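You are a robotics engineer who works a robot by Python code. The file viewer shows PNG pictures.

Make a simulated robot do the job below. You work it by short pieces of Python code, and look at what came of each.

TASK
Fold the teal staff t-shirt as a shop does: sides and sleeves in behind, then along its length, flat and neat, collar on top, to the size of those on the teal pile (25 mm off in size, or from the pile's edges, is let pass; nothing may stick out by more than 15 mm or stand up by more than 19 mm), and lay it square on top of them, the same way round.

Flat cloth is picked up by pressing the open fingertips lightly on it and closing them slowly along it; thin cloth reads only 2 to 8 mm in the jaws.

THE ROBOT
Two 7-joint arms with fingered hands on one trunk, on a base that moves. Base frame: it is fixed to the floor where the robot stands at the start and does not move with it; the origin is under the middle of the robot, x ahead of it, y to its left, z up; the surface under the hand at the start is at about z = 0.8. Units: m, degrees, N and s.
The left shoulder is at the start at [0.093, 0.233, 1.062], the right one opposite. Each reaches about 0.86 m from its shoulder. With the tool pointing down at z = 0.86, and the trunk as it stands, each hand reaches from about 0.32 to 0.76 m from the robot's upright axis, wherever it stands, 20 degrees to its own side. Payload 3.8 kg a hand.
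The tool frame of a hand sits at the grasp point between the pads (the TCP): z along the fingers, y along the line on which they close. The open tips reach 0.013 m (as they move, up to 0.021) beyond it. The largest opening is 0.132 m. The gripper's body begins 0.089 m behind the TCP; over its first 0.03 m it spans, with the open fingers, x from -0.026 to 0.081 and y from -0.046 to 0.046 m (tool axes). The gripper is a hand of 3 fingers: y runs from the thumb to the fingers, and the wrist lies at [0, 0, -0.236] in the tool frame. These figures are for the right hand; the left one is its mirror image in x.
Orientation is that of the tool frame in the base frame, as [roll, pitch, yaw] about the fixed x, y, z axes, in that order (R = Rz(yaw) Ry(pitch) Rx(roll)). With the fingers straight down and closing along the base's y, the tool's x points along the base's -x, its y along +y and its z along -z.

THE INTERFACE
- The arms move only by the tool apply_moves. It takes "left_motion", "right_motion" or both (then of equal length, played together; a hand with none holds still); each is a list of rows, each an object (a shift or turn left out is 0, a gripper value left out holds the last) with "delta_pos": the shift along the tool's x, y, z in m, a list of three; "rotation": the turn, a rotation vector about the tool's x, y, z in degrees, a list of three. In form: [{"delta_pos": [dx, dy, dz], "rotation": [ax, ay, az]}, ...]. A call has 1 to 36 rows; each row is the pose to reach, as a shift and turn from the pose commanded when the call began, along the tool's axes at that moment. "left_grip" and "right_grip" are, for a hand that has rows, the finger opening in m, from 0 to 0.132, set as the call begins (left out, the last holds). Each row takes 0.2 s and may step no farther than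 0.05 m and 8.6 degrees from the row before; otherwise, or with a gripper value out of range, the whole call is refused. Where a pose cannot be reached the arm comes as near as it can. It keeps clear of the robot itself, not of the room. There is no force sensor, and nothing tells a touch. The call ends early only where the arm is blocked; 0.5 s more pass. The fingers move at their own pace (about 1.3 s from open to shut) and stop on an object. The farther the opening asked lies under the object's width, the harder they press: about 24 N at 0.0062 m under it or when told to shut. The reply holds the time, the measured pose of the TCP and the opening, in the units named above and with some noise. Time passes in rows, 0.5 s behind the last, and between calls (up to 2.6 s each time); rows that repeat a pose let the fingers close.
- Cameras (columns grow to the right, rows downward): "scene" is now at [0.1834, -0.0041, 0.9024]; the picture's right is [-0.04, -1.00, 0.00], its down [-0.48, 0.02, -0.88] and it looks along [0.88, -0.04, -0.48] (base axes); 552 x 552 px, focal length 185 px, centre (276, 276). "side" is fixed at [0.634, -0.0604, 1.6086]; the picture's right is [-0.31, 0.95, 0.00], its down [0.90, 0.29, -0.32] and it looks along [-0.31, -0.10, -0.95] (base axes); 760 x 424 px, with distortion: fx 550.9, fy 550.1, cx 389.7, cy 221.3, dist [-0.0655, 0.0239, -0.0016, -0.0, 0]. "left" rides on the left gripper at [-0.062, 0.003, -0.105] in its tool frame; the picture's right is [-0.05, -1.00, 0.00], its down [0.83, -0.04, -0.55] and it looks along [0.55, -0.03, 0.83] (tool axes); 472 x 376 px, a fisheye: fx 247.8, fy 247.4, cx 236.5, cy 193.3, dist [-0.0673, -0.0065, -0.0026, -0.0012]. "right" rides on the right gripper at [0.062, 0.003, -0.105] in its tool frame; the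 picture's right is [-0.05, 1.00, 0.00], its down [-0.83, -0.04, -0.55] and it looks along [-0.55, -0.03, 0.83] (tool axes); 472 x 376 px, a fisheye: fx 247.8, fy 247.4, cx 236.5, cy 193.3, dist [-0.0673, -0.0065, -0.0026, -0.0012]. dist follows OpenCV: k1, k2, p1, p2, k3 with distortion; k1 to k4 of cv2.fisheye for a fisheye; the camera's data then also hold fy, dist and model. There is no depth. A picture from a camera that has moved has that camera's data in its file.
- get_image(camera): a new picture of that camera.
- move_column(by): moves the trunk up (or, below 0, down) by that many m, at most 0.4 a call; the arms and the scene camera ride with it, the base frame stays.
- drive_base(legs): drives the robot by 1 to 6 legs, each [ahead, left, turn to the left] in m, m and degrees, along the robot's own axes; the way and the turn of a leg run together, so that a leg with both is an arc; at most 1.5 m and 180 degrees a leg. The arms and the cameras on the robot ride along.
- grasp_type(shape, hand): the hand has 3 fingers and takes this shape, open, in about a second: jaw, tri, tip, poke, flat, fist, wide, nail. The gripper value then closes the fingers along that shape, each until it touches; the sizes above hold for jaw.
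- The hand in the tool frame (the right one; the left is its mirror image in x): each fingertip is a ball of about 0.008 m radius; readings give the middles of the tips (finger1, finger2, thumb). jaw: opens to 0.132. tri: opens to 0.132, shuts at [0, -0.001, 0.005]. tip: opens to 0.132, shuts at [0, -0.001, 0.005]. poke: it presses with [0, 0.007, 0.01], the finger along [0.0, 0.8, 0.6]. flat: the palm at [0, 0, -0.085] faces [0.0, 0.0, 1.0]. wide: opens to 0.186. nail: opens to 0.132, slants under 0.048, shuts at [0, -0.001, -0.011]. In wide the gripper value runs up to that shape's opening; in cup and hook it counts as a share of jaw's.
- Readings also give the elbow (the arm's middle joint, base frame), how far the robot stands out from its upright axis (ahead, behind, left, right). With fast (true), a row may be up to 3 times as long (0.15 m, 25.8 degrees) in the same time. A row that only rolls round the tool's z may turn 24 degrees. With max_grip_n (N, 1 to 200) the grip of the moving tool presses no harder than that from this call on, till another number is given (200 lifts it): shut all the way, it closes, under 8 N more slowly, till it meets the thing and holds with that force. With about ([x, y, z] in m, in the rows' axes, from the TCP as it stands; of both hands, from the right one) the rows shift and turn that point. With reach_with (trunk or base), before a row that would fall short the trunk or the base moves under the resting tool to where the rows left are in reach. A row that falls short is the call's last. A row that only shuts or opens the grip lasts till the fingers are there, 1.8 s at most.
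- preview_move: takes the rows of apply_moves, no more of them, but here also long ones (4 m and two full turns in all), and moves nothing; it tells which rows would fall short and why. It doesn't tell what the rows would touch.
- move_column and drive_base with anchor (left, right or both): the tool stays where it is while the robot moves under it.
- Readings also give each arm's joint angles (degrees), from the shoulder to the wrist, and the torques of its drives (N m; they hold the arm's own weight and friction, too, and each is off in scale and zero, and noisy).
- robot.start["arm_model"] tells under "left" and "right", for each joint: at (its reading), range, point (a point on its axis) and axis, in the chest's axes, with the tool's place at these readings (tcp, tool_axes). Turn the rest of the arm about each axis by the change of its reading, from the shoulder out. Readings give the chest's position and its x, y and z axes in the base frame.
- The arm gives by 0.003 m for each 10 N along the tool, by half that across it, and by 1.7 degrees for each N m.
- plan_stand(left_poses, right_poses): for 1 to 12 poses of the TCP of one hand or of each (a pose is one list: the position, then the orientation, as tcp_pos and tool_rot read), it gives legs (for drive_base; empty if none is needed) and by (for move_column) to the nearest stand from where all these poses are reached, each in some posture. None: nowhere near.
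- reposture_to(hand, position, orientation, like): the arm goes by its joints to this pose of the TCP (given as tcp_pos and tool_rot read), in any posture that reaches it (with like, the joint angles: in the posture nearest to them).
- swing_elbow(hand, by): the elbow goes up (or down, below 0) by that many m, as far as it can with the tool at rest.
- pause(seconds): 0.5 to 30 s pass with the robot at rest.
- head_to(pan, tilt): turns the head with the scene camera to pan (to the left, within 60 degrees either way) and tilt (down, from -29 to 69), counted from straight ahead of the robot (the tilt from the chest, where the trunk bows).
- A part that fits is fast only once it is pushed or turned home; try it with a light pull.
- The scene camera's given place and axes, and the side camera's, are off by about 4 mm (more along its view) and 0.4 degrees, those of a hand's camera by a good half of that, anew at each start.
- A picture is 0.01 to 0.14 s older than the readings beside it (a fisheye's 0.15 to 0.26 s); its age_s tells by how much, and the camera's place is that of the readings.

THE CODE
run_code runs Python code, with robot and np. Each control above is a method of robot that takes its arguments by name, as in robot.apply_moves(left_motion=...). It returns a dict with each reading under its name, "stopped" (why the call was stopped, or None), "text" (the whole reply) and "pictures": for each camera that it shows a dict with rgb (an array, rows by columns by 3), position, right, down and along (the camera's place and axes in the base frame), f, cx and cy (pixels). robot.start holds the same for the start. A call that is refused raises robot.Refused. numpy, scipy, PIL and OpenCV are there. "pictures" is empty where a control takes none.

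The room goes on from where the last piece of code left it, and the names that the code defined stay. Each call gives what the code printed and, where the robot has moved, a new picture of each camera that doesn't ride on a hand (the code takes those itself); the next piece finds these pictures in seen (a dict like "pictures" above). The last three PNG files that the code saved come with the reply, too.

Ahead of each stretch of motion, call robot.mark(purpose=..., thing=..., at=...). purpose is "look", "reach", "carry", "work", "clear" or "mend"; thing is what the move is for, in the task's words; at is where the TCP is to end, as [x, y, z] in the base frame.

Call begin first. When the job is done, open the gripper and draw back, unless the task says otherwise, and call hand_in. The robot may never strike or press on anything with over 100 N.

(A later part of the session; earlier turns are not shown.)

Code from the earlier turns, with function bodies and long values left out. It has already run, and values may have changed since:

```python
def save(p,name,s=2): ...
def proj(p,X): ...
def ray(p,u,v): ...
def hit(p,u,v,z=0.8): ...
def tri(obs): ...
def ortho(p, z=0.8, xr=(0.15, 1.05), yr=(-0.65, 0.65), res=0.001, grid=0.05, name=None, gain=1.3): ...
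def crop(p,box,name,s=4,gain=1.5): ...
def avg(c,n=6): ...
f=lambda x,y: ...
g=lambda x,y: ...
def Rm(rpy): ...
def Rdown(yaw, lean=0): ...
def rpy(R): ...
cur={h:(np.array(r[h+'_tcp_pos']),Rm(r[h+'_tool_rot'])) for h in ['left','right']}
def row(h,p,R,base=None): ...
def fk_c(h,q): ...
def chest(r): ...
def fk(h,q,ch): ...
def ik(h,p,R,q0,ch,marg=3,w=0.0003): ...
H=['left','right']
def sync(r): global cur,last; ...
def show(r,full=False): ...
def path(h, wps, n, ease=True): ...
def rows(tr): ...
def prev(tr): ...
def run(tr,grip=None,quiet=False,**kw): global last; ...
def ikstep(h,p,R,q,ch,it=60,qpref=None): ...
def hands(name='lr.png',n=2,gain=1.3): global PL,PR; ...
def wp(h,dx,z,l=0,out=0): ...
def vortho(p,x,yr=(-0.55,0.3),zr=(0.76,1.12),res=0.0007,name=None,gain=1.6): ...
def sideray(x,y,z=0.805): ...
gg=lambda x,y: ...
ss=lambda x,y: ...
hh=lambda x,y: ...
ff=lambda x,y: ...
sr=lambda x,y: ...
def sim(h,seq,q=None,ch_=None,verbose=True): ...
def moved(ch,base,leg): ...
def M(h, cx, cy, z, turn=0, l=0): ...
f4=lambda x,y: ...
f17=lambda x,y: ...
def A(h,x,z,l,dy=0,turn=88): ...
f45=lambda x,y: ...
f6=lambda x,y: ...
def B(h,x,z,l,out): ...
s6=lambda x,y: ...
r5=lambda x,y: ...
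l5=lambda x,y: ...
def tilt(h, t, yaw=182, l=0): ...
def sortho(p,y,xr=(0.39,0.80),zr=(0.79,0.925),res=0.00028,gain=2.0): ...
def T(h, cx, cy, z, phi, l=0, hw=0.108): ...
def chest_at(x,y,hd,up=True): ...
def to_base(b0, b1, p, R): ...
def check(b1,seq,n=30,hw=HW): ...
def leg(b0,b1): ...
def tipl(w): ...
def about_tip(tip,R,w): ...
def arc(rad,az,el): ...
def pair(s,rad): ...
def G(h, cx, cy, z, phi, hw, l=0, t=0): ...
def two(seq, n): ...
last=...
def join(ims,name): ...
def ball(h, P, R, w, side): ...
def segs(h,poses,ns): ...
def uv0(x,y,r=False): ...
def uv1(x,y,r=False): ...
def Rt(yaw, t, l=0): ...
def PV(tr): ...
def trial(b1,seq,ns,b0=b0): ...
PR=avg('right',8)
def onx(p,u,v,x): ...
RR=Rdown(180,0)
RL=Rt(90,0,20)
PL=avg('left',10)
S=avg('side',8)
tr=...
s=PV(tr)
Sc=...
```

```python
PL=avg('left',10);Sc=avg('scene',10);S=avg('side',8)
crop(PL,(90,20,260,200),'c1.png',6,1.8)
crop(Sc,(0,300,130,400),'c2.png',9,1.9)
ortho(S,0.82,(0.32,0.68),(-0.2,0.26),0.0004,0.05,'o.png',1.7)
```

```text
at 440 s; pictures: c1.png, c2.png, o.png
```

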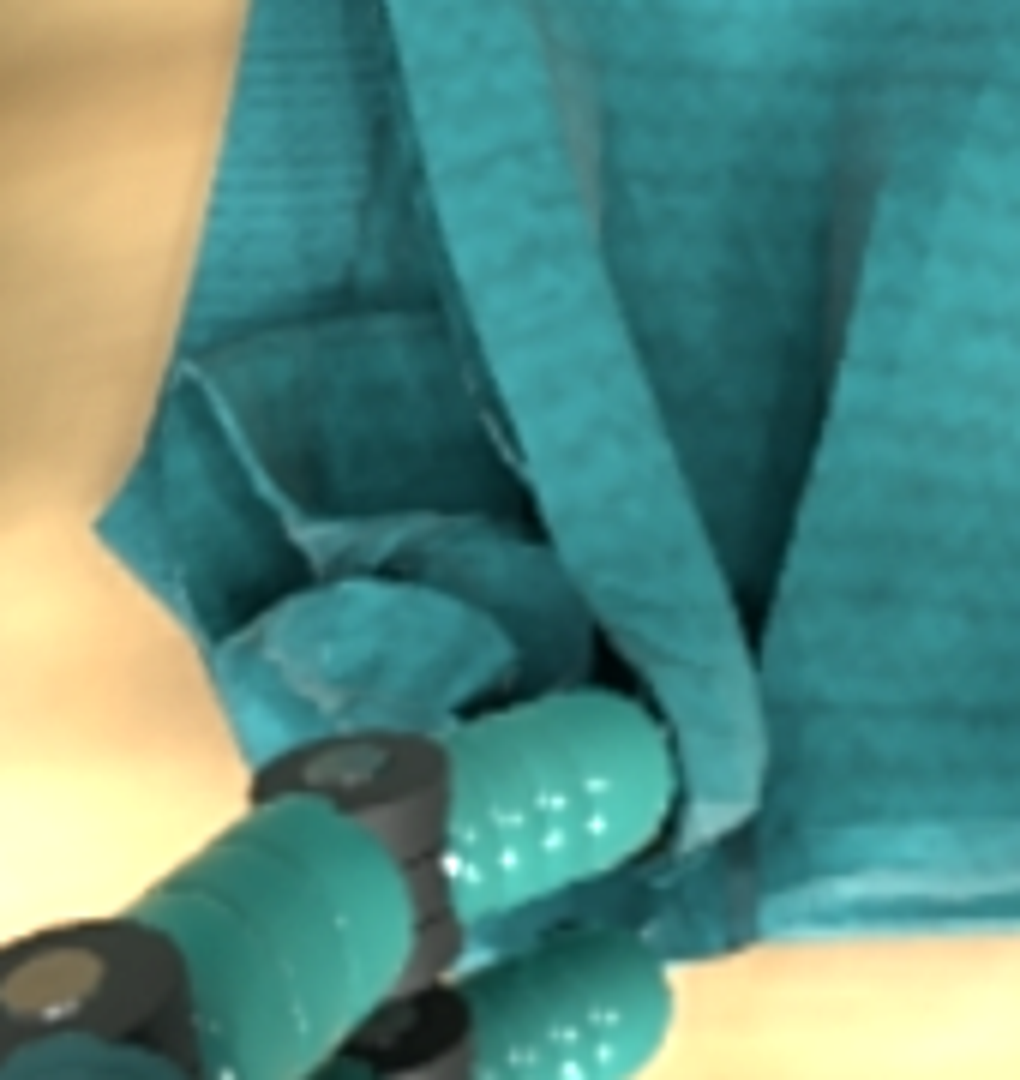

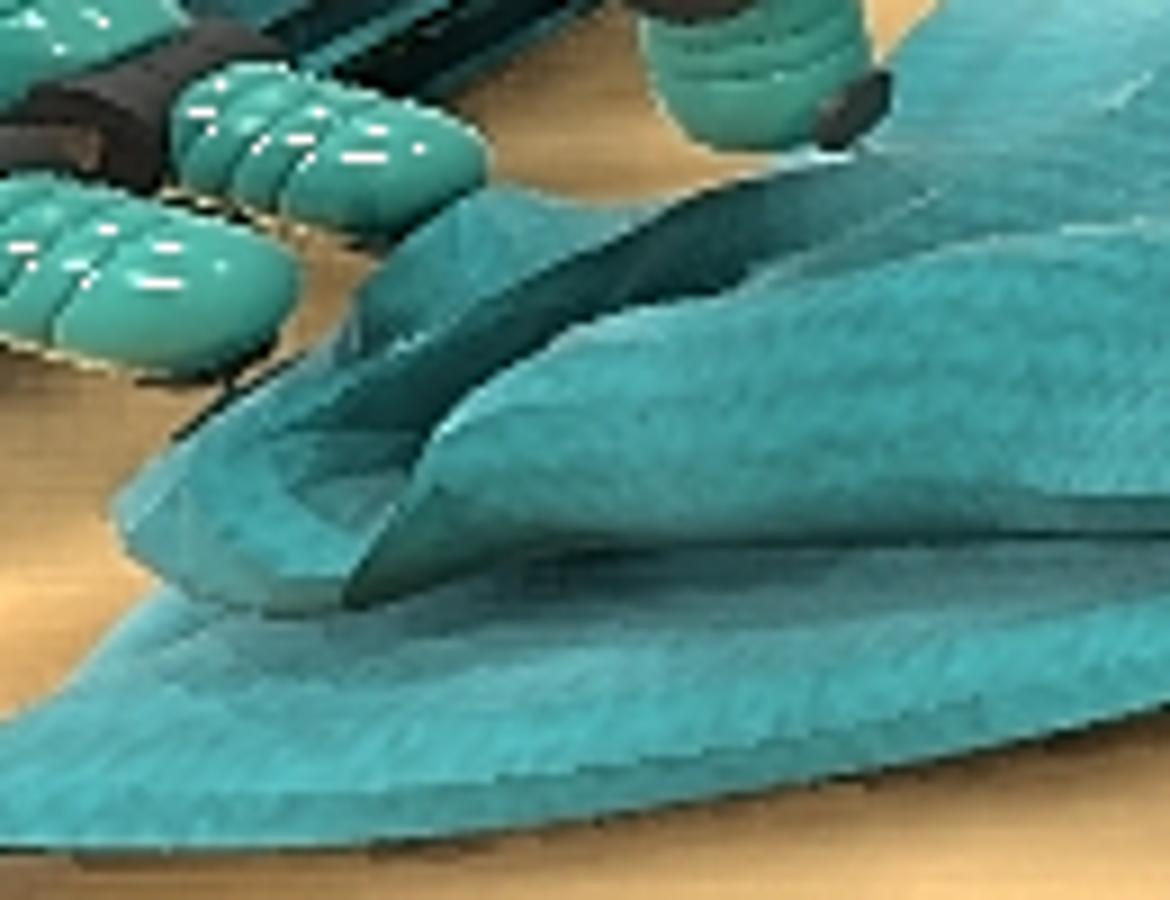

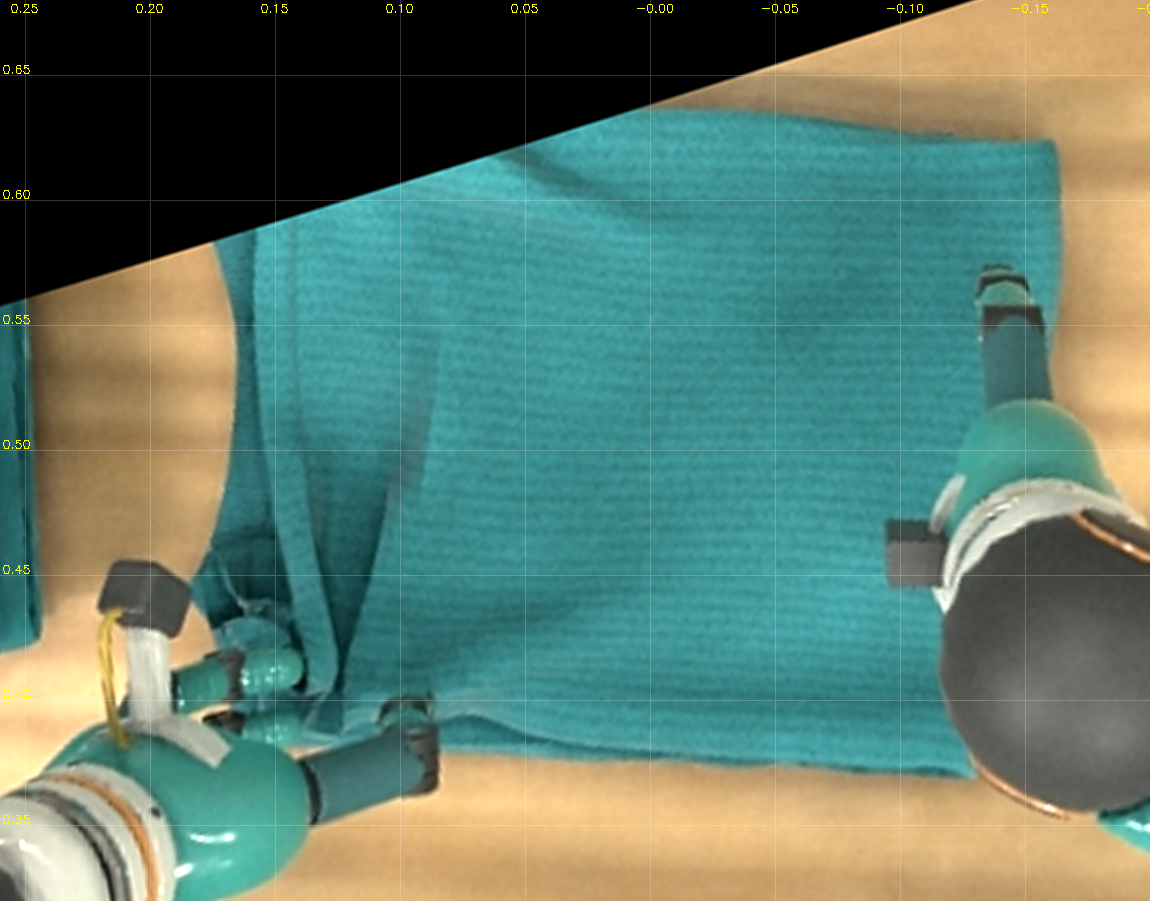

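```python
robot.mark(purpose='work',thing='pleat at the near hem corner of the teal t-shirt',at=[0.405,0.16,0.87])
RL=Rt(90,-8,-12); w=0.035
tr={'left':segs('left',[ball('left',(0.402,0.085,0.866),RL,w,1),ball('left',(0.402,0.075,0.834),RL,w,1),ball('left',(0.402,0.13,0.829),RL,w,1),ball('left',(0.408,0.183,0.8255),RL,w,1),ball('left',(0.41,0.185,0.87),RL,w,1)],[3,3,4,4,3]),
    'right':segs('right',[((0.495,-0.095,0.85),RR),((0.495,-0.09,0.8188),RR),((0.495,-0.09,0.8188),RR),((0.495,-0.09,0.8188),RR),((0.495,-0.09,0.8188),RR)],[3,3,4,4,3])}
s=PV(tr); print(s)
if s=='OK':
    r=run(tr)
    hands('lr.png',3); Sc=avg('scene',6)
    crop(Sc,(0,230,400,410),'c3.png',4,1.6)
    crop(PL,(150,20,400,220),'c1.png',4,1.6)
```

```text
OK
t 443.8 stopped None base [0.0168, -0.0317, -12.2] chest [0.0511, -0.0374, 1.0999]
  left [0.4114, 0.1612, 0.8823] [-167.9, -7.8, 179.9] w 0.0341 err [-0.   0.6  0.4]
     q [90.6, 103.2, -69.9, 133.6, -70.4, 69.2, -27.9] tq [6.42, 6.02, 4.76, -0.16, 0.19, 0.05, -0.08] tips [[-0.0118, 0.0258, 0.0048], [0.0116, 0.0259, 0.0067], [-0.0005, -0.0272, 0.0057]]
  right [0.495, -0.0899, 0.8203] [180.0, -0.1, -89.9] w 0.1202 err [0.  0.1 1.5]
     q [113.1, 30.9, -85.7, 87.9, -87.6, 78.8, 68.8] tq [12.99, 3.31, 7.19, -0.49, 0.0, -0.17, 0.0] tips [[0.0122, 0.0678, 0.0048], [-0.0124, 0.0684, 0.0052], [-0.0002, -0.069, 0.0044]]
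at 444 s; pictures: scene, side, lr.png, c3.png, c1.png
```

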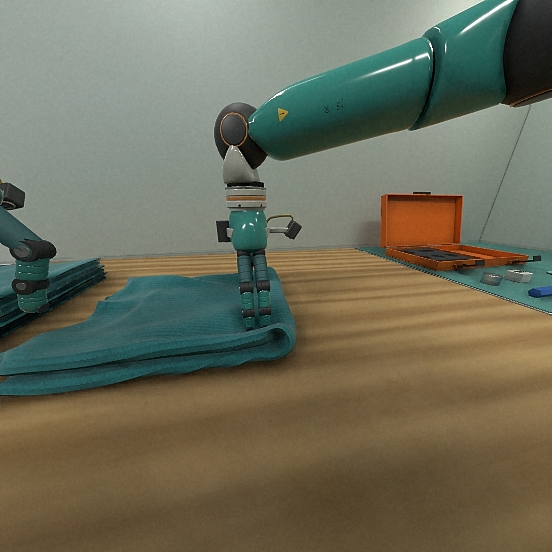

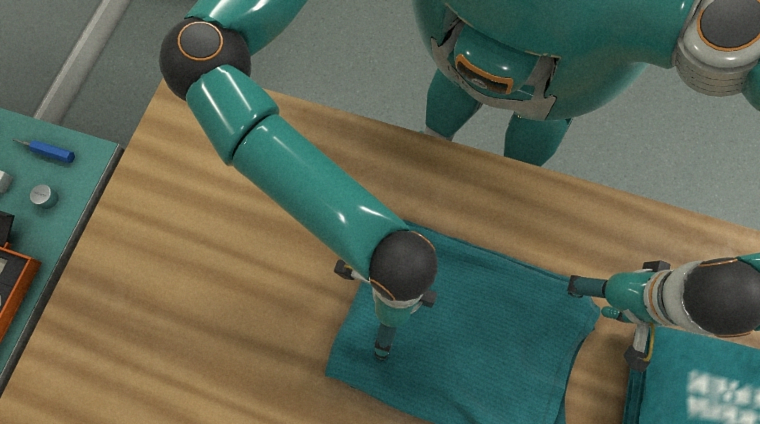

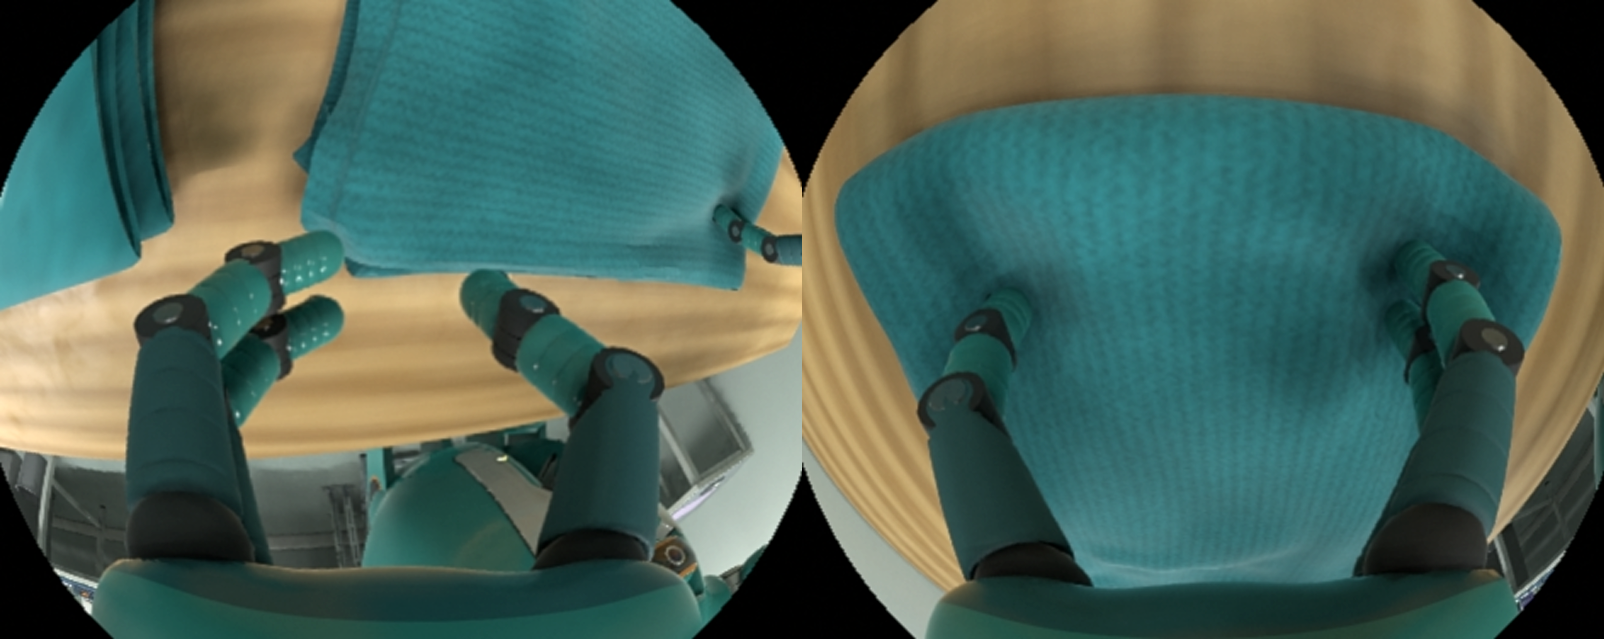

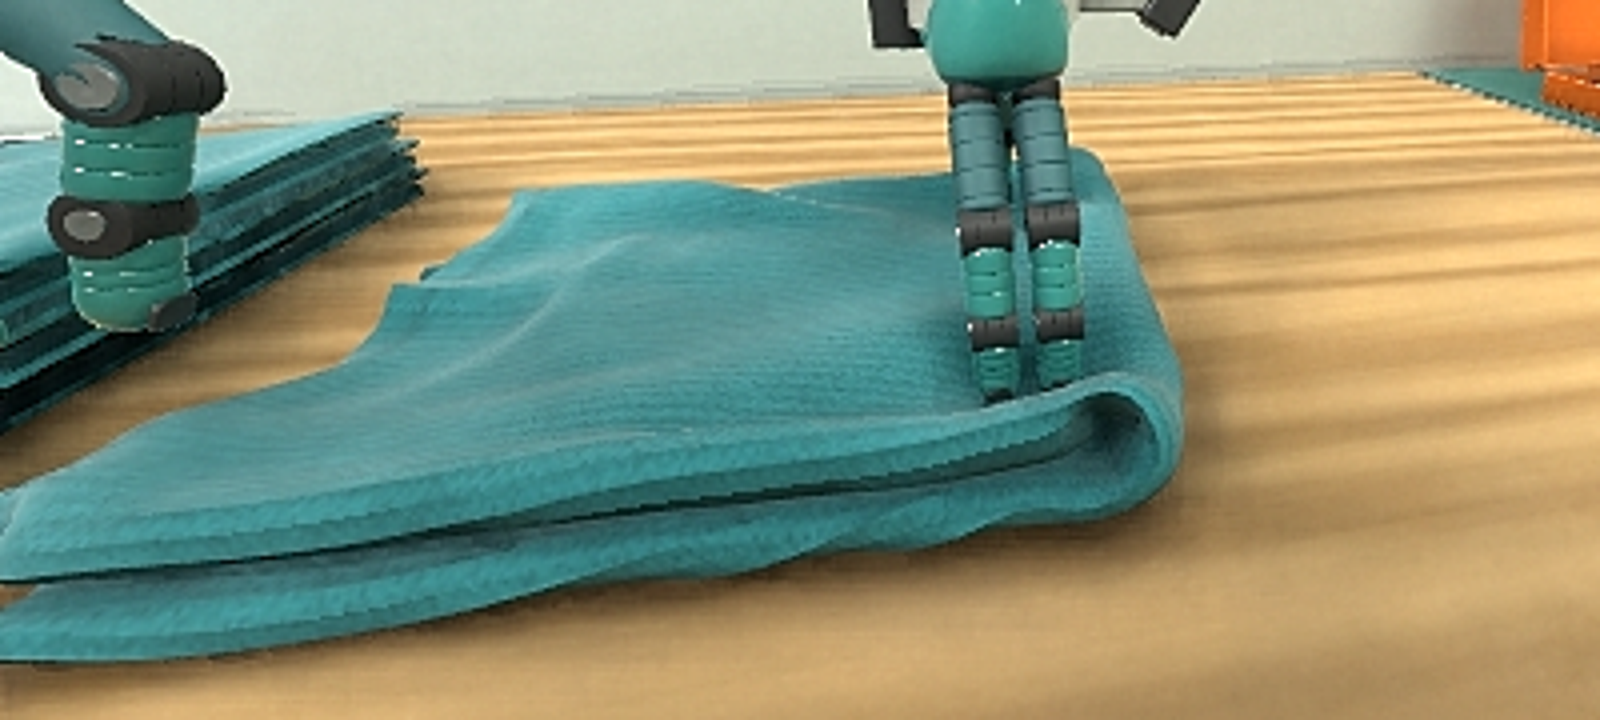

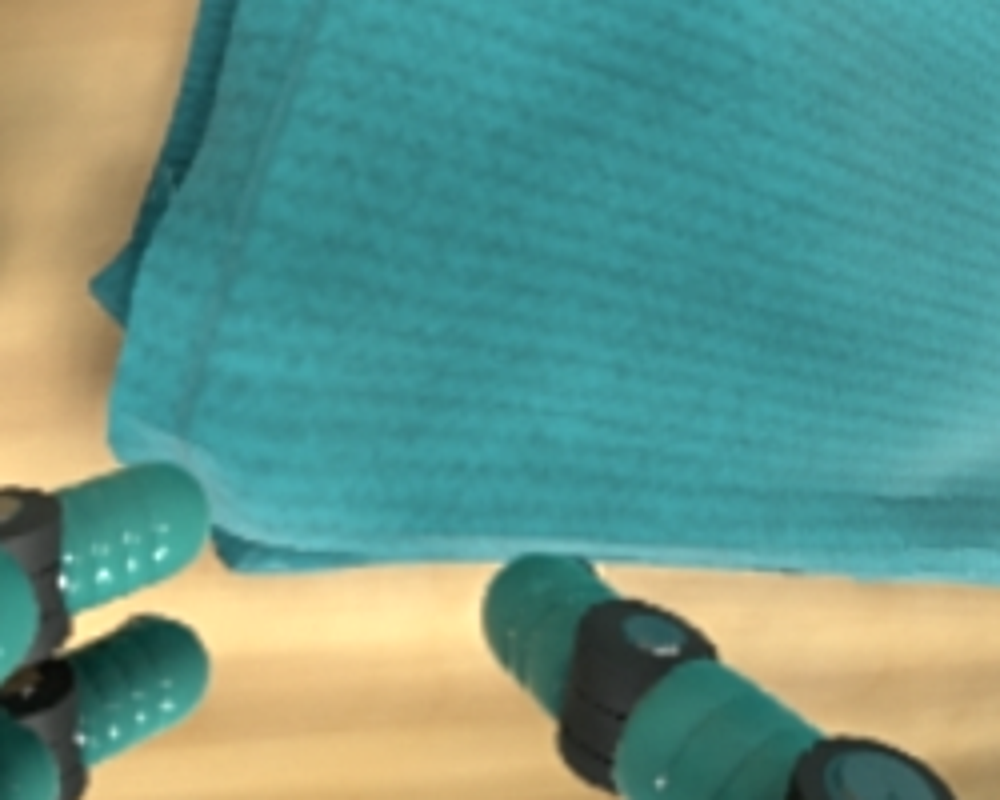

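```python
robot.mark(purpose='reach',thing='both collar-end corners of the folded teal t-shirt',at=[0.605,0.112,0.86])
tr={'left':segs('left',[((0.53,0.145,0.885),Rt(88,-4,-6)),G('left',0.504,0.12,0.875,-4,0.101),G('left',0.504,0.12,0.865,-4,0.101)],[5,6,5]),
    'right':segs('right',[((0.49,-0.07,0.885),Rdown(-168,0)),((0.42,0.06,0.885),Rdown(-125,0)),G('right',0.504,0.12,0.865,-4,0.101)],[5,6,5])}
s=PV(tr); print(s)
if s=='OK':
    r=run(tr,grip=0.054)
    hands('lr.png',4); Sc=avg('scene',6)
    a=ortho(PL,0.815,(0.33,0.68),(-0.05,0.25),0.0005,0.025,None,1.5)
    b=ortho(PR,0.815,(0.33,0.68),(-0.05,0.25),0.0005,0.025,None,1.5)
    join([a,b],'ol.png')
    S=avg('side',5); ortho(S,0.815,(0.25,0.72),(-0.3,0.3),0.0006,0.05,'o.png',1.4)
```

```text
OK
t 447.5 stopped None base [0.0168, -0.0317, -12.2] chest [0.0511, -0.0373, 1.1012]
  left [0.6051, 0.1134, 0.8653] [180.0, 0.0, 175.9] w 0.0534 err [0.3 0.4 0.3]
     q [101.0, 71.3, -75.6, 94.3, -85.5, 83.9, -36.2] tq [13.84, 5.92, 5.61, 0.26, 0.03, 0.11, -0.05] tips [[-0.0119, 0.0353, 0.0053], [0.0123, 0.0355, 0.0053], [0.0002, -0.0357, 0.0044]]
  right [0.4028, 0.1283, 0.8648] [-179.9, -0.1, -3.7] w 0.0541 err [-0.4  1.3 -0.2]
     q [123.1, -0.7, -79.1, 71.8, -85.3, 84.5, -0.4] tq [12.46, 5.23, 7.68, -0.77, 0.12, 0.21, 0.01] tips [[0.0119, 0.0355, 0.0052], [-0.0127, 0.0351, 0.005], [0.0004, -0.0353, 0.0051]]
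at 447 s; pictures: scene, side, lr.png, ol.png, o.png
```

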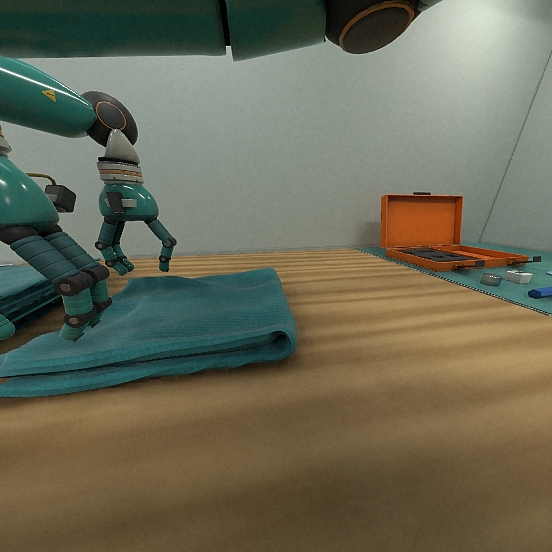

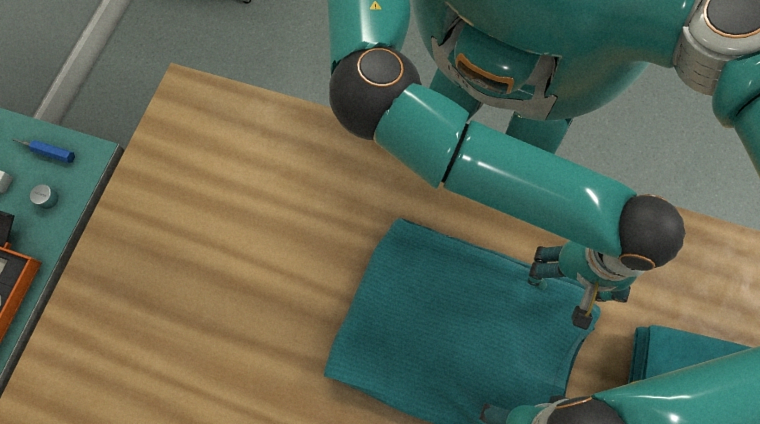

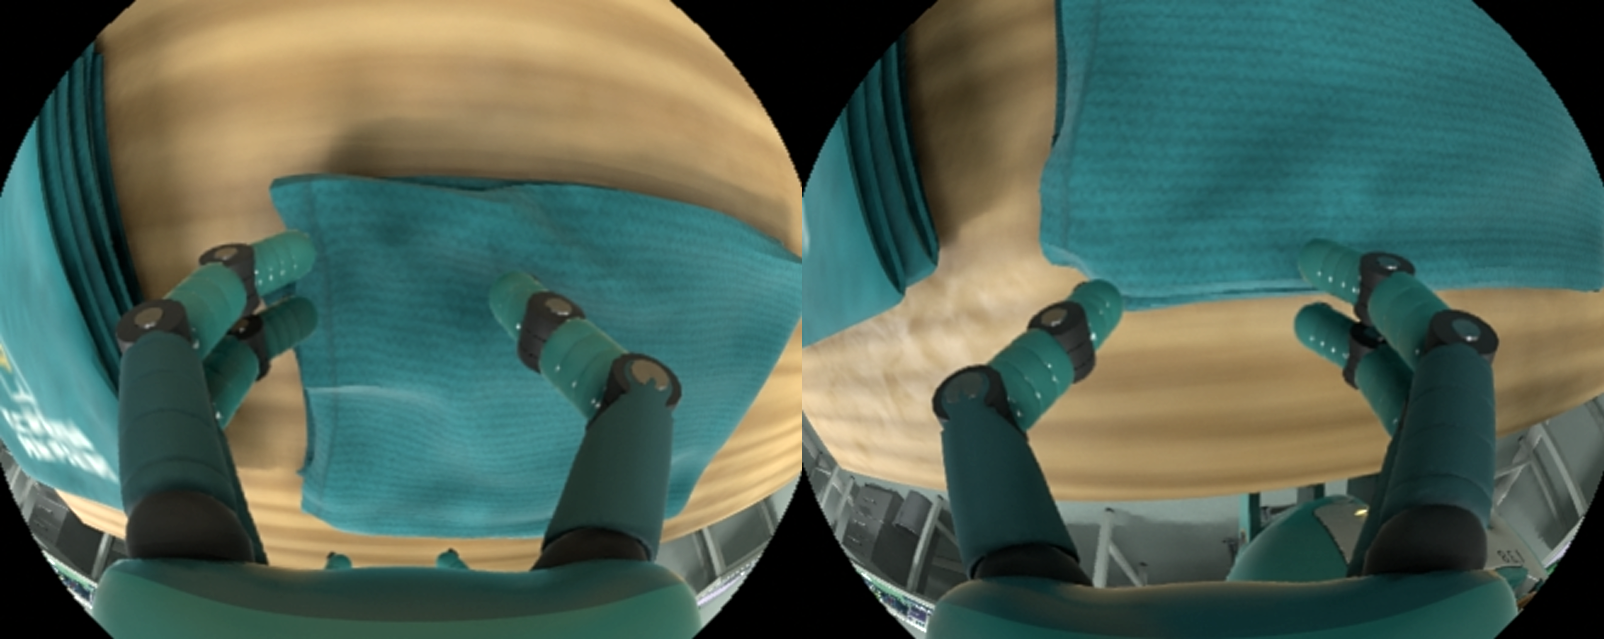

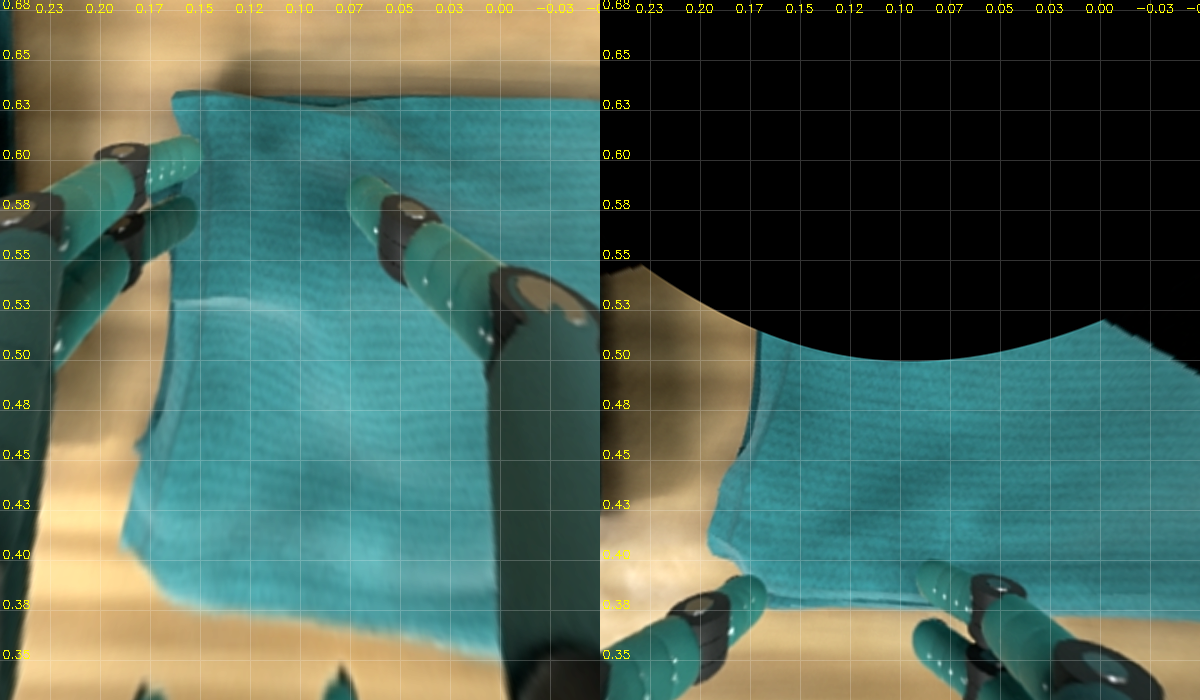

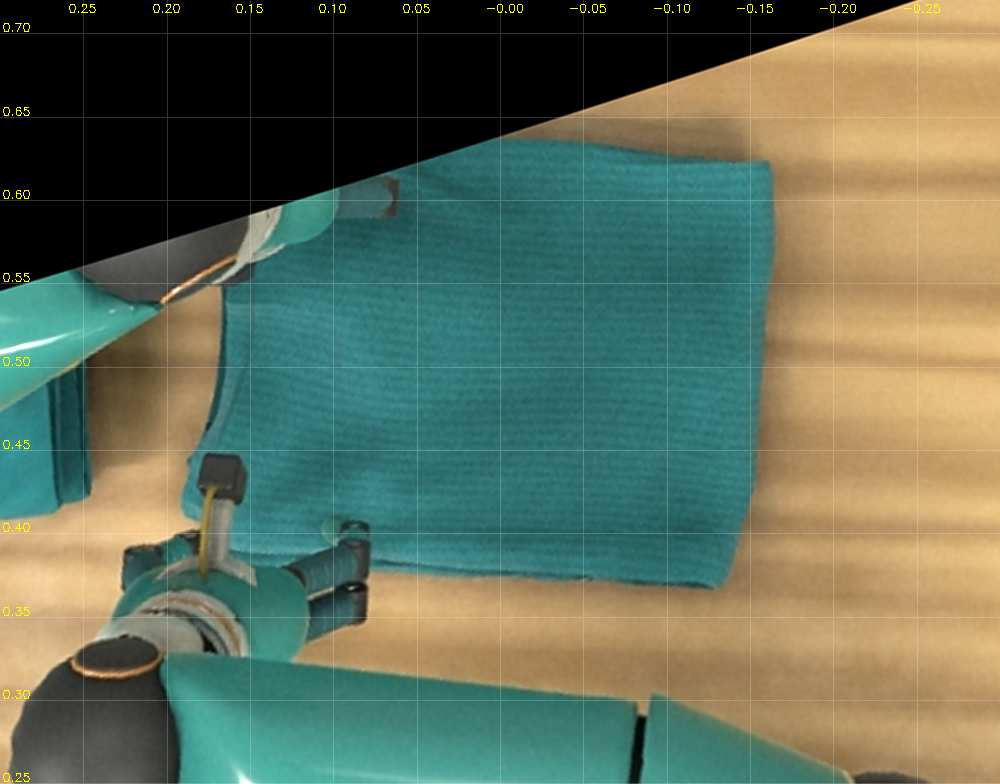

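```python
b0=last['robot x, y, heading']
def LL(l,t=0): return ((l,t),(l,t))
seq1=[(0.5065,0.124,0.82,-6,0.10,*LL(0)),(0.505,0.09,0.95,-4,0.10,*LL(10)),(0.49,0.03,1.13,0,0.10,*LL(20)),(0.47,-0.03,1.20,25,0.10,*LL(30)),(0.43,-0.115,1.20,78,0.10,*LL(35))]
print('A',trial(b0,seq1,[2,4,5,5,8],b0))
for bx in (0.03,0.045):
    b1=[bx,0.39,1]
    seq2=[(0.44,0.388,1.20,90,0.10,*LL(35)),(0.44,0.388,1.15,90,0.10,*LL(30)),(0.60,0.393,1.03,90,0.10,*LL(15)),(0.70,0.396,0.89,90,0.10,*LL(0)),(0.74,0.398,0.88,90,0.10,*LL(0))]
    tr={h:segs(h,[G(h,*s[:5],*s[5+i]) for s in seq1]+[to_base(b0,b1,*G(h,*s[:5],*s[5+i])) for s in seq2],[1,2,3,3,5,2,2,4,4,2]) for i,h in enumerate(H)}
    print(bx,PV(tr))
```

```text
A OK
0.03 left hand would fall short: row 27, 28 (row 27: the arm is stretched; short by 0.005 m and 0.0 degrees; no clear posture reaches the last pose from here; it does with the base 0.1 m ahead and 0.0 to the left; it does with the tool turned by [-7.0, -29.0, 0.0] degrees about the base axes; with reach_with the robot looks for a place from which the rows are in reach) | right hand would fall short: ro
0.045 left hand would fall short: row 28 (row 28: the arm is stretched; short by 0.009 m and 0.0 degrees; the last pose is in reach with the trunk moved by -0.1 m; with reach_with the robot looks for a place from which the rows are in reach)
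at 447 s; pictures: scene, side
```

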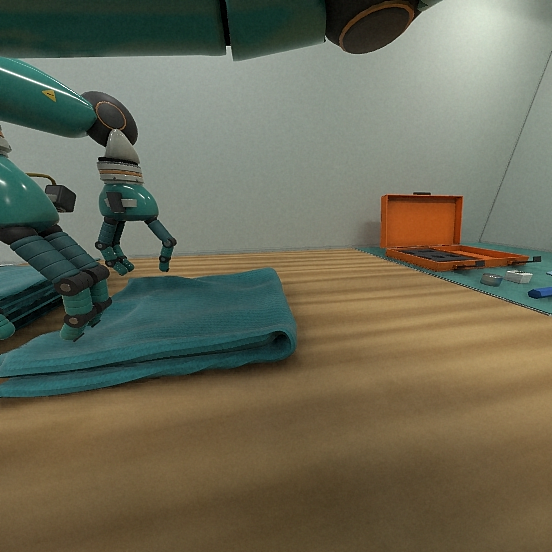

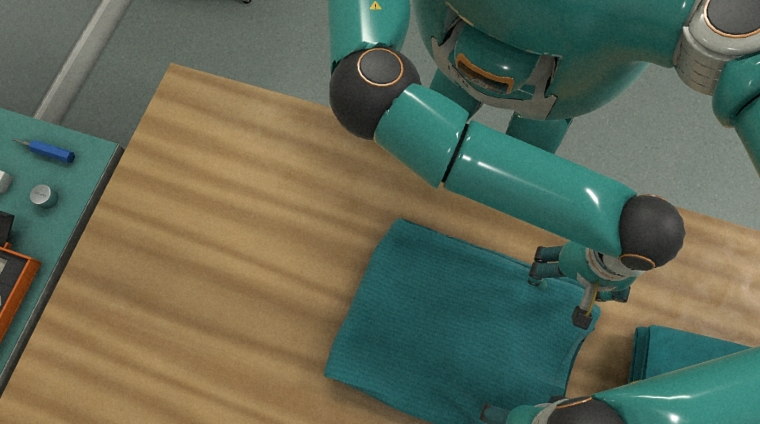

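```python
pL=np.array([0.606,0.1135,0.8195]); pR=np.array([0.407,0.1335,0.8178])
RL=Rdown(85,0); RR=Rdown(-95,0)
robot.mark(purpose='reach',thing='both collar-end corners of the folded teal t-shirt',at=pL.tolist())
r=run({'left':path('left',[(pL+[0,0,0.02],RL),(pL,RL)],6),'right':path('right',[(pR+[0,0,0.02],RR),(pR,RR)],6)})
r=run({h:[cur[h]]*8 for h in H},grip=0,max_grip_n=7.5)
hands('lr0.png',3)
```

```text
t 449.2 stopped None base [0.0168, -0.0317, -12.2] chest [0.0502, -0.0374, 1.1015]
  left [0.606, 0.1129, 0.8225] [-179.7, 0.1, 175.1] w 0.0532 err [ 0.  -0.6  3. ]
     q [96.9, 69.5, -76.6, 93.2, -88.5, 79.5, -37.2] tq [10.51, 6.01, 3.54, 0.89, 0.11, 0.09, -0.09] tips [[-0.0119, 0.0353, 0.0053], [0.0123, 0.0355, 0.0053], [0.0002, -0.0357, 0.0044]]
  right [0.4069, 0.1345, 0.8211] [179.9, -0.3, -4.7] w 0.0542 err [-0.1  1.   3.3]
     q [119.7, -4.1, -82.7, 67.4, -87.8, 81.3, -1.1] tq [10.11, 3.08, 4.78, -0.03, 0.08, 0.02, 0.05] tips [[0.0119, 0.0355, 0.0052], [-0.0117, 0.0331, 0.0052], [0.0004, -0.0353, 0.0051]]
t 451.3 stopped None base [0.0168, -0.0317, -12.2] chest [0.0501, -0.0373, 1.1013]
  left [0.6063, 0.1139, 0.8232] [-179.8, 0.1, 175.1] w 0.0242 err [0.3 0.4 3.7]
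     q [96.9, 69.6, -76.6, 93.2, -88.5, 79.6, -37.3] tq [10.83, 5.22, 3.25, 0.52, 0.08, -0.08, -0.02] tips [[-0.0124, 0.0142, 0.0064], [0.0122, 0.0124, 0.0056], [0.0, -0.0302, 0.0047]]
  right [0.4066, 0.1348, 0.8215] [179.8, -0.3, -4.7] w 0.0242 err [-0.4  1.3  3.7]
     q [119.7, -4.1, -82.7, 67.4, -87.8, 81.4, -1.1] tq [9.73, 3.28, 4.4, -0.35, 0.12, 0.13, 0.04] tips [[0.0115, 0.0329, 0.0051], [-0.0122, 0.0227, 0.0054], [-0.0001, -0.0153, 0.0051]]
at 451 s; pictures: scene, side, lr0.png
```

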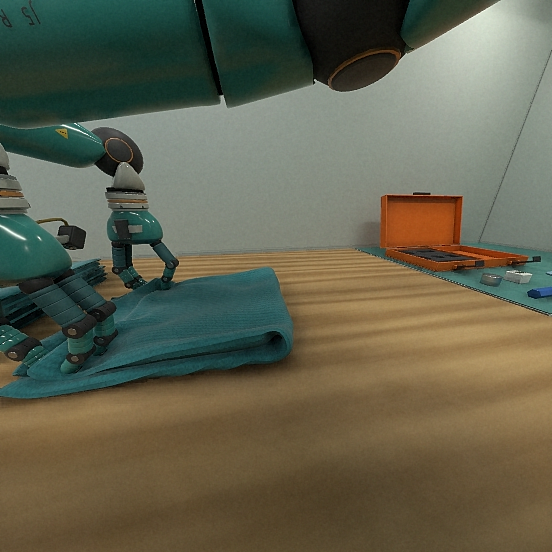

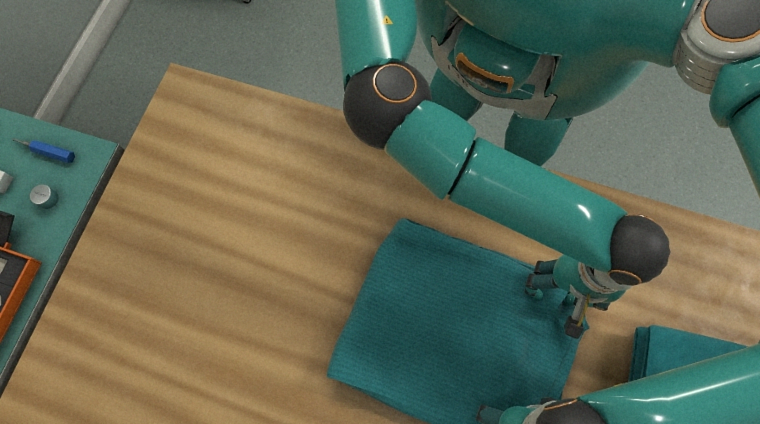

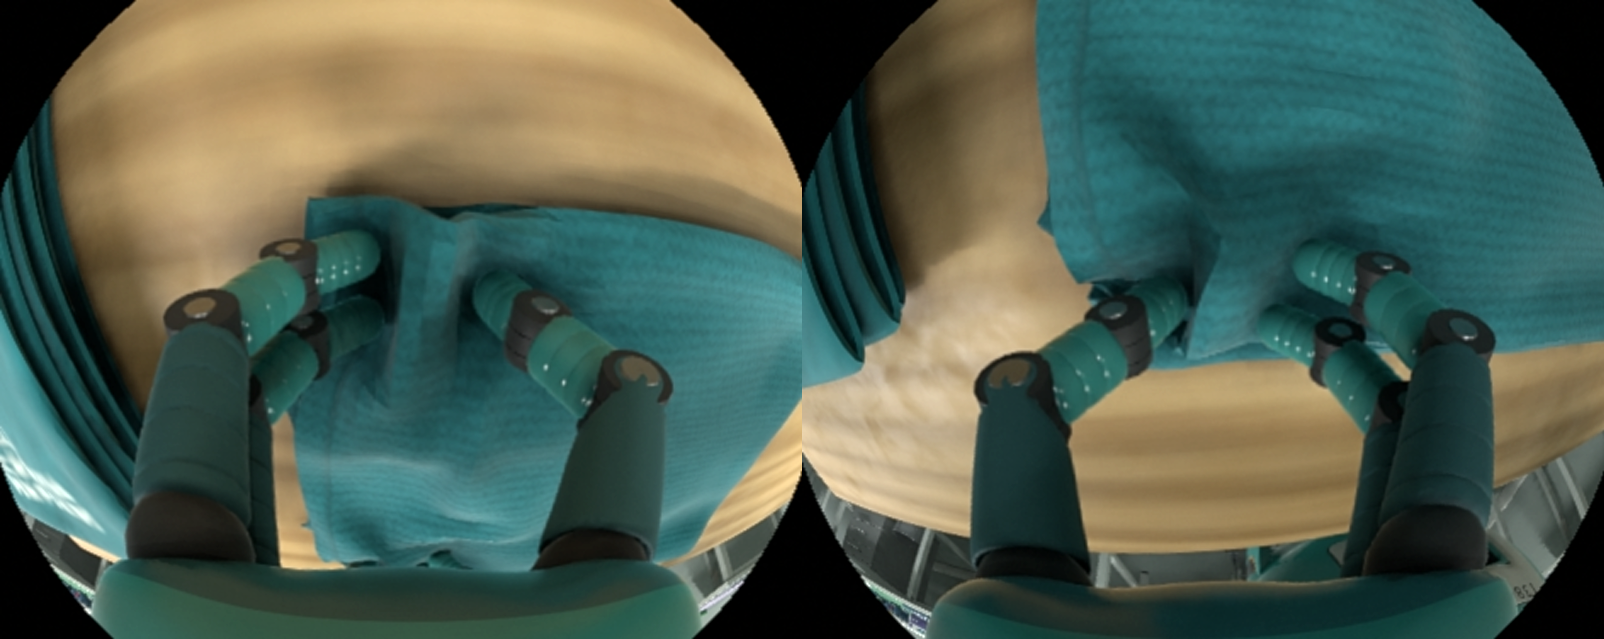

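```python
PL=avg('left',8);PR=avg('right',8);Sc=avg('scene',10)
crop(PL,(150,90,330,260),'c1.png',5,1.9)
crop(PR,(110,90,330,250),'c2.png',5,1.9)
crop(Sc,(0,310,160,410),'c3.png',8,1.9)
a=ortho(PL,0.81,(0.55,0.66),(0.05,0.2),0.0003,0.025,None,1.8)
b=ortho(PR,0.805,(0.36,0.47),(0.07,0.22),0.0003,0.025,None,1.8)
print(hit(PR,(1040-802)/1.7,220/1.7,0.803),hit(PR,(1092-802)/1.7,292/1.7,0.803),hit(PL,308/1.7,198/1.7,0.815))
```

```text
[0.436 0.183 0.803] [0.408 0.172 0.803] [0.638 0.138 0.815]
at 453 s; pictures: c1.png, c2.png, c3.png
```

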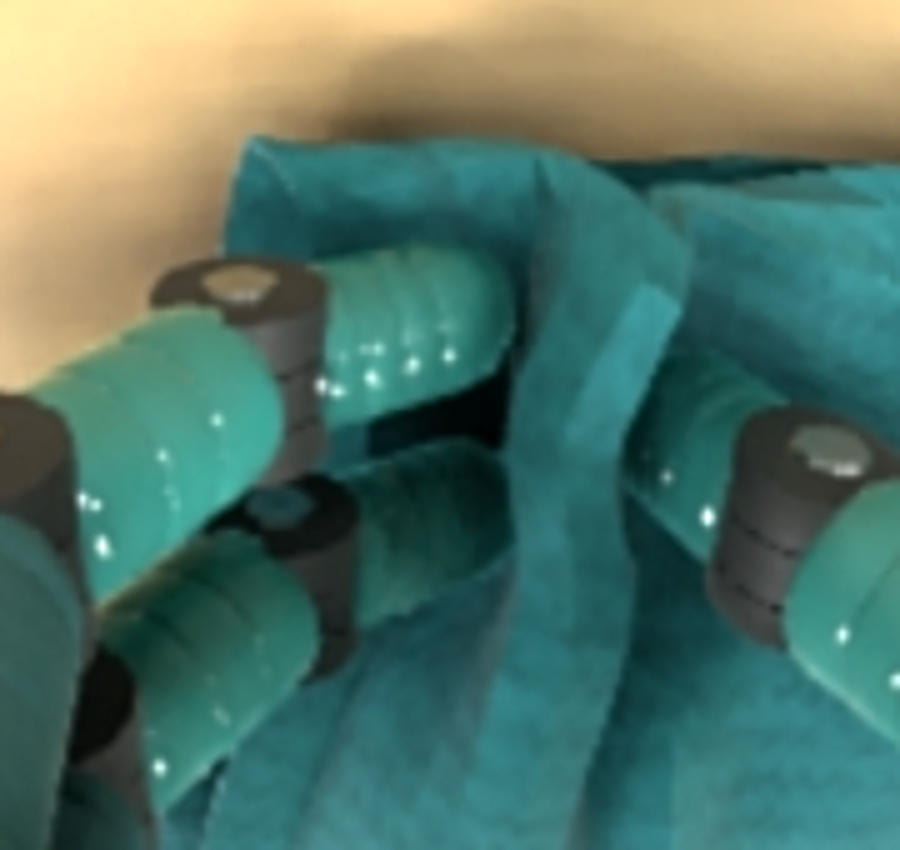

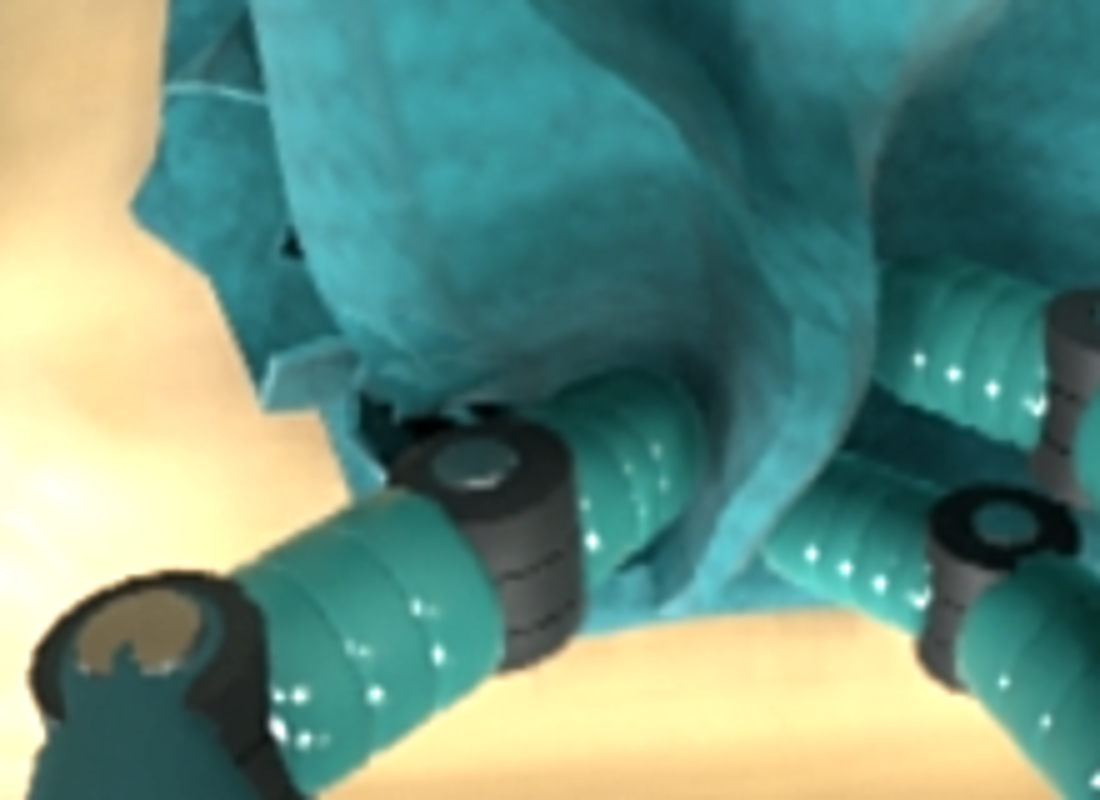

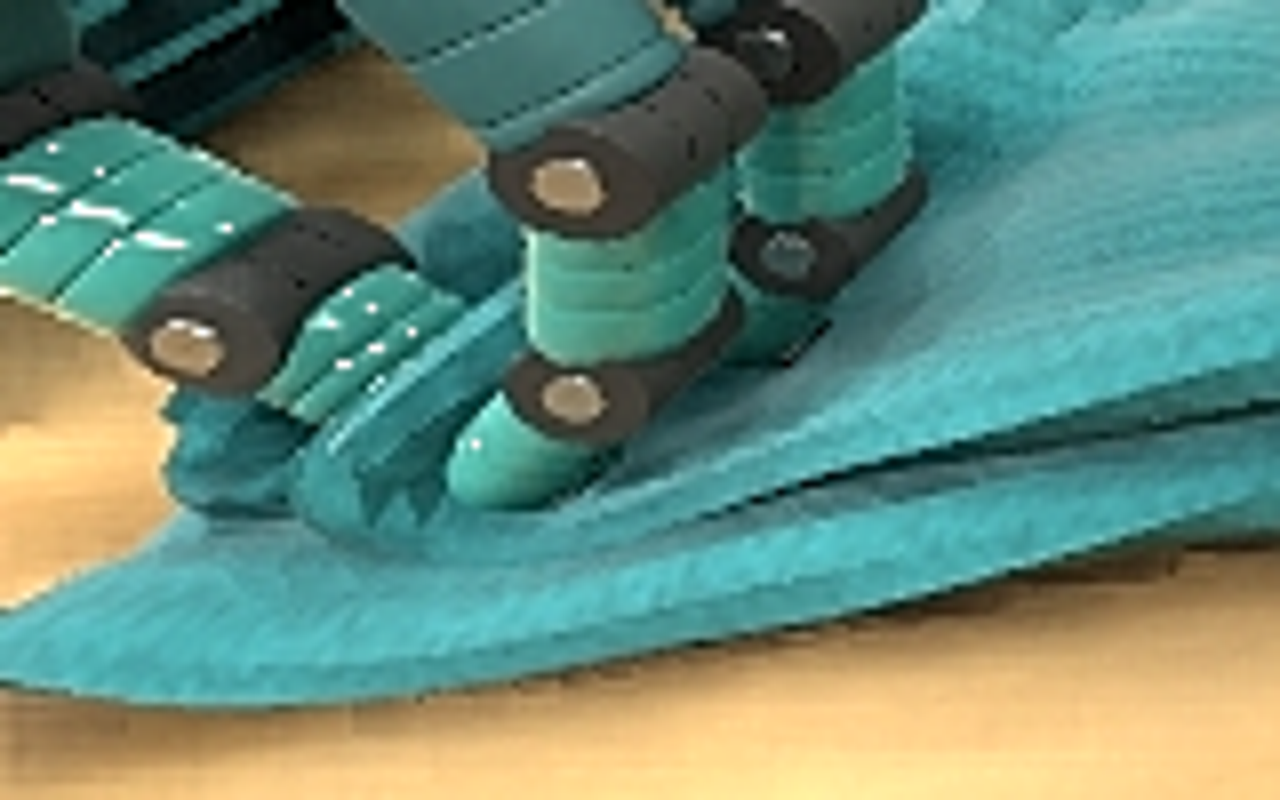

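```python
robot.mark(purpose='mend',thing='hem half of the teal t-shirt, to be laid shorter',at=[0.602,0.05,0.93])
r=run({'left':path('left',[(pL+[-0.001,-0.008,0.0035],RL)],5),'right':path('right',[(pR+[-0.001,-0.008,0.0035],RR)],5)},grip=0,max_grip_n=9)
tr=two([(0.504,0.10,0.865,-5,0.10,*LL(4)),(0.501,0.035,0.955,-4,0.10,*LL(12))],7)
s=PV(tr); print(s)
if s=='OK':
    r=run(tr)
    hands('lr.png',3); Sc=avg('scene',5)
    crop(Sc,(0,150,400,410),'c3.png',3.5,1.5)
    S=avg('side',5); ortho(S,0.815,(0.25,0.72),(-0.3,0.3),0.0006,0.05,'o.png',1.4)
```

```text
t 454.6 stopped None base [0.0168, -0.0317, -12.2] chest [0.0507, -0.0371, 1.1013]
  left [0.6056, 0.107, 0.8241] [180.0, 0.0, 175.2] w 0.0112 err [0.6 1.5 1.1]
     q [97.4, 68.6, -76.6, 93.2, -88.7, 80.1, -36.2] tq [13.48, 5.29, 4.84, 0.97, 0.21, -0.1, -0.01] tips [[-0.0123, -0.001, 0.0038], [0.0119, -0.0021, 0.0039], [-0.0001, -0.0253, 0.003]]
  right [0.4062, 0.1268, 0.8225] [179.9, -0.2, -4.6] w 0.0117 err [0.2 1.3 1.2]
     q [119.5, -2.3, -82.7, 70.2, -87.9, 81.3, -0.2] tq [10.78, 4.88, 6.63, -0.31, 0.03, 0.22, -0.05] tips [[0.0115, 0.0247, 0.0036], [-0.0122, 0.0173, 0.0039], [-0.0009, -0.0013, 0.0017]]
OK
t 456.5 stopped None base [0.0168, -0.0317, -12.2] chest [0.0513, -0.0374, 1.1003]
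  left [0.6009, 0.028, 0.9551] [-167.9, -0.1, 176.1] w 0.0103 err [ 0.1 -0.   0.1]
     q [107.7, 67.3, -68.6, 91.0, -75.7, 85.6, -33.0] tq [14.97, 5.54, 5.46, 0.17, 0.06, -0.07, -0.08] tips [[-0.0118, -0.0019, 0.0039], [0.0117, -0.003, 0.0032], [0.0002, -0.0237, 0.0028]]
  right [0.4017, 0.0418, 0.9558] [168.0, 0.0, -3.9] w 0.0104 err [ 0.5 -0.2  0.8]
     q [131.1, 9.1, -75.8, 79.0, -76.3, 100.6, -0.2] tq [12.52, 5.95, 7.49, -1.16, 0.11, 0.45, -0.08] tips [[0.0115, 0.0247, 0.0036], [-0.0117, 0.0159, 0.0047], [-0.0009, -0.0013, 0.0017]]
at 457 s; pictures: scene, side, lr.png, c3.png, o.png
```

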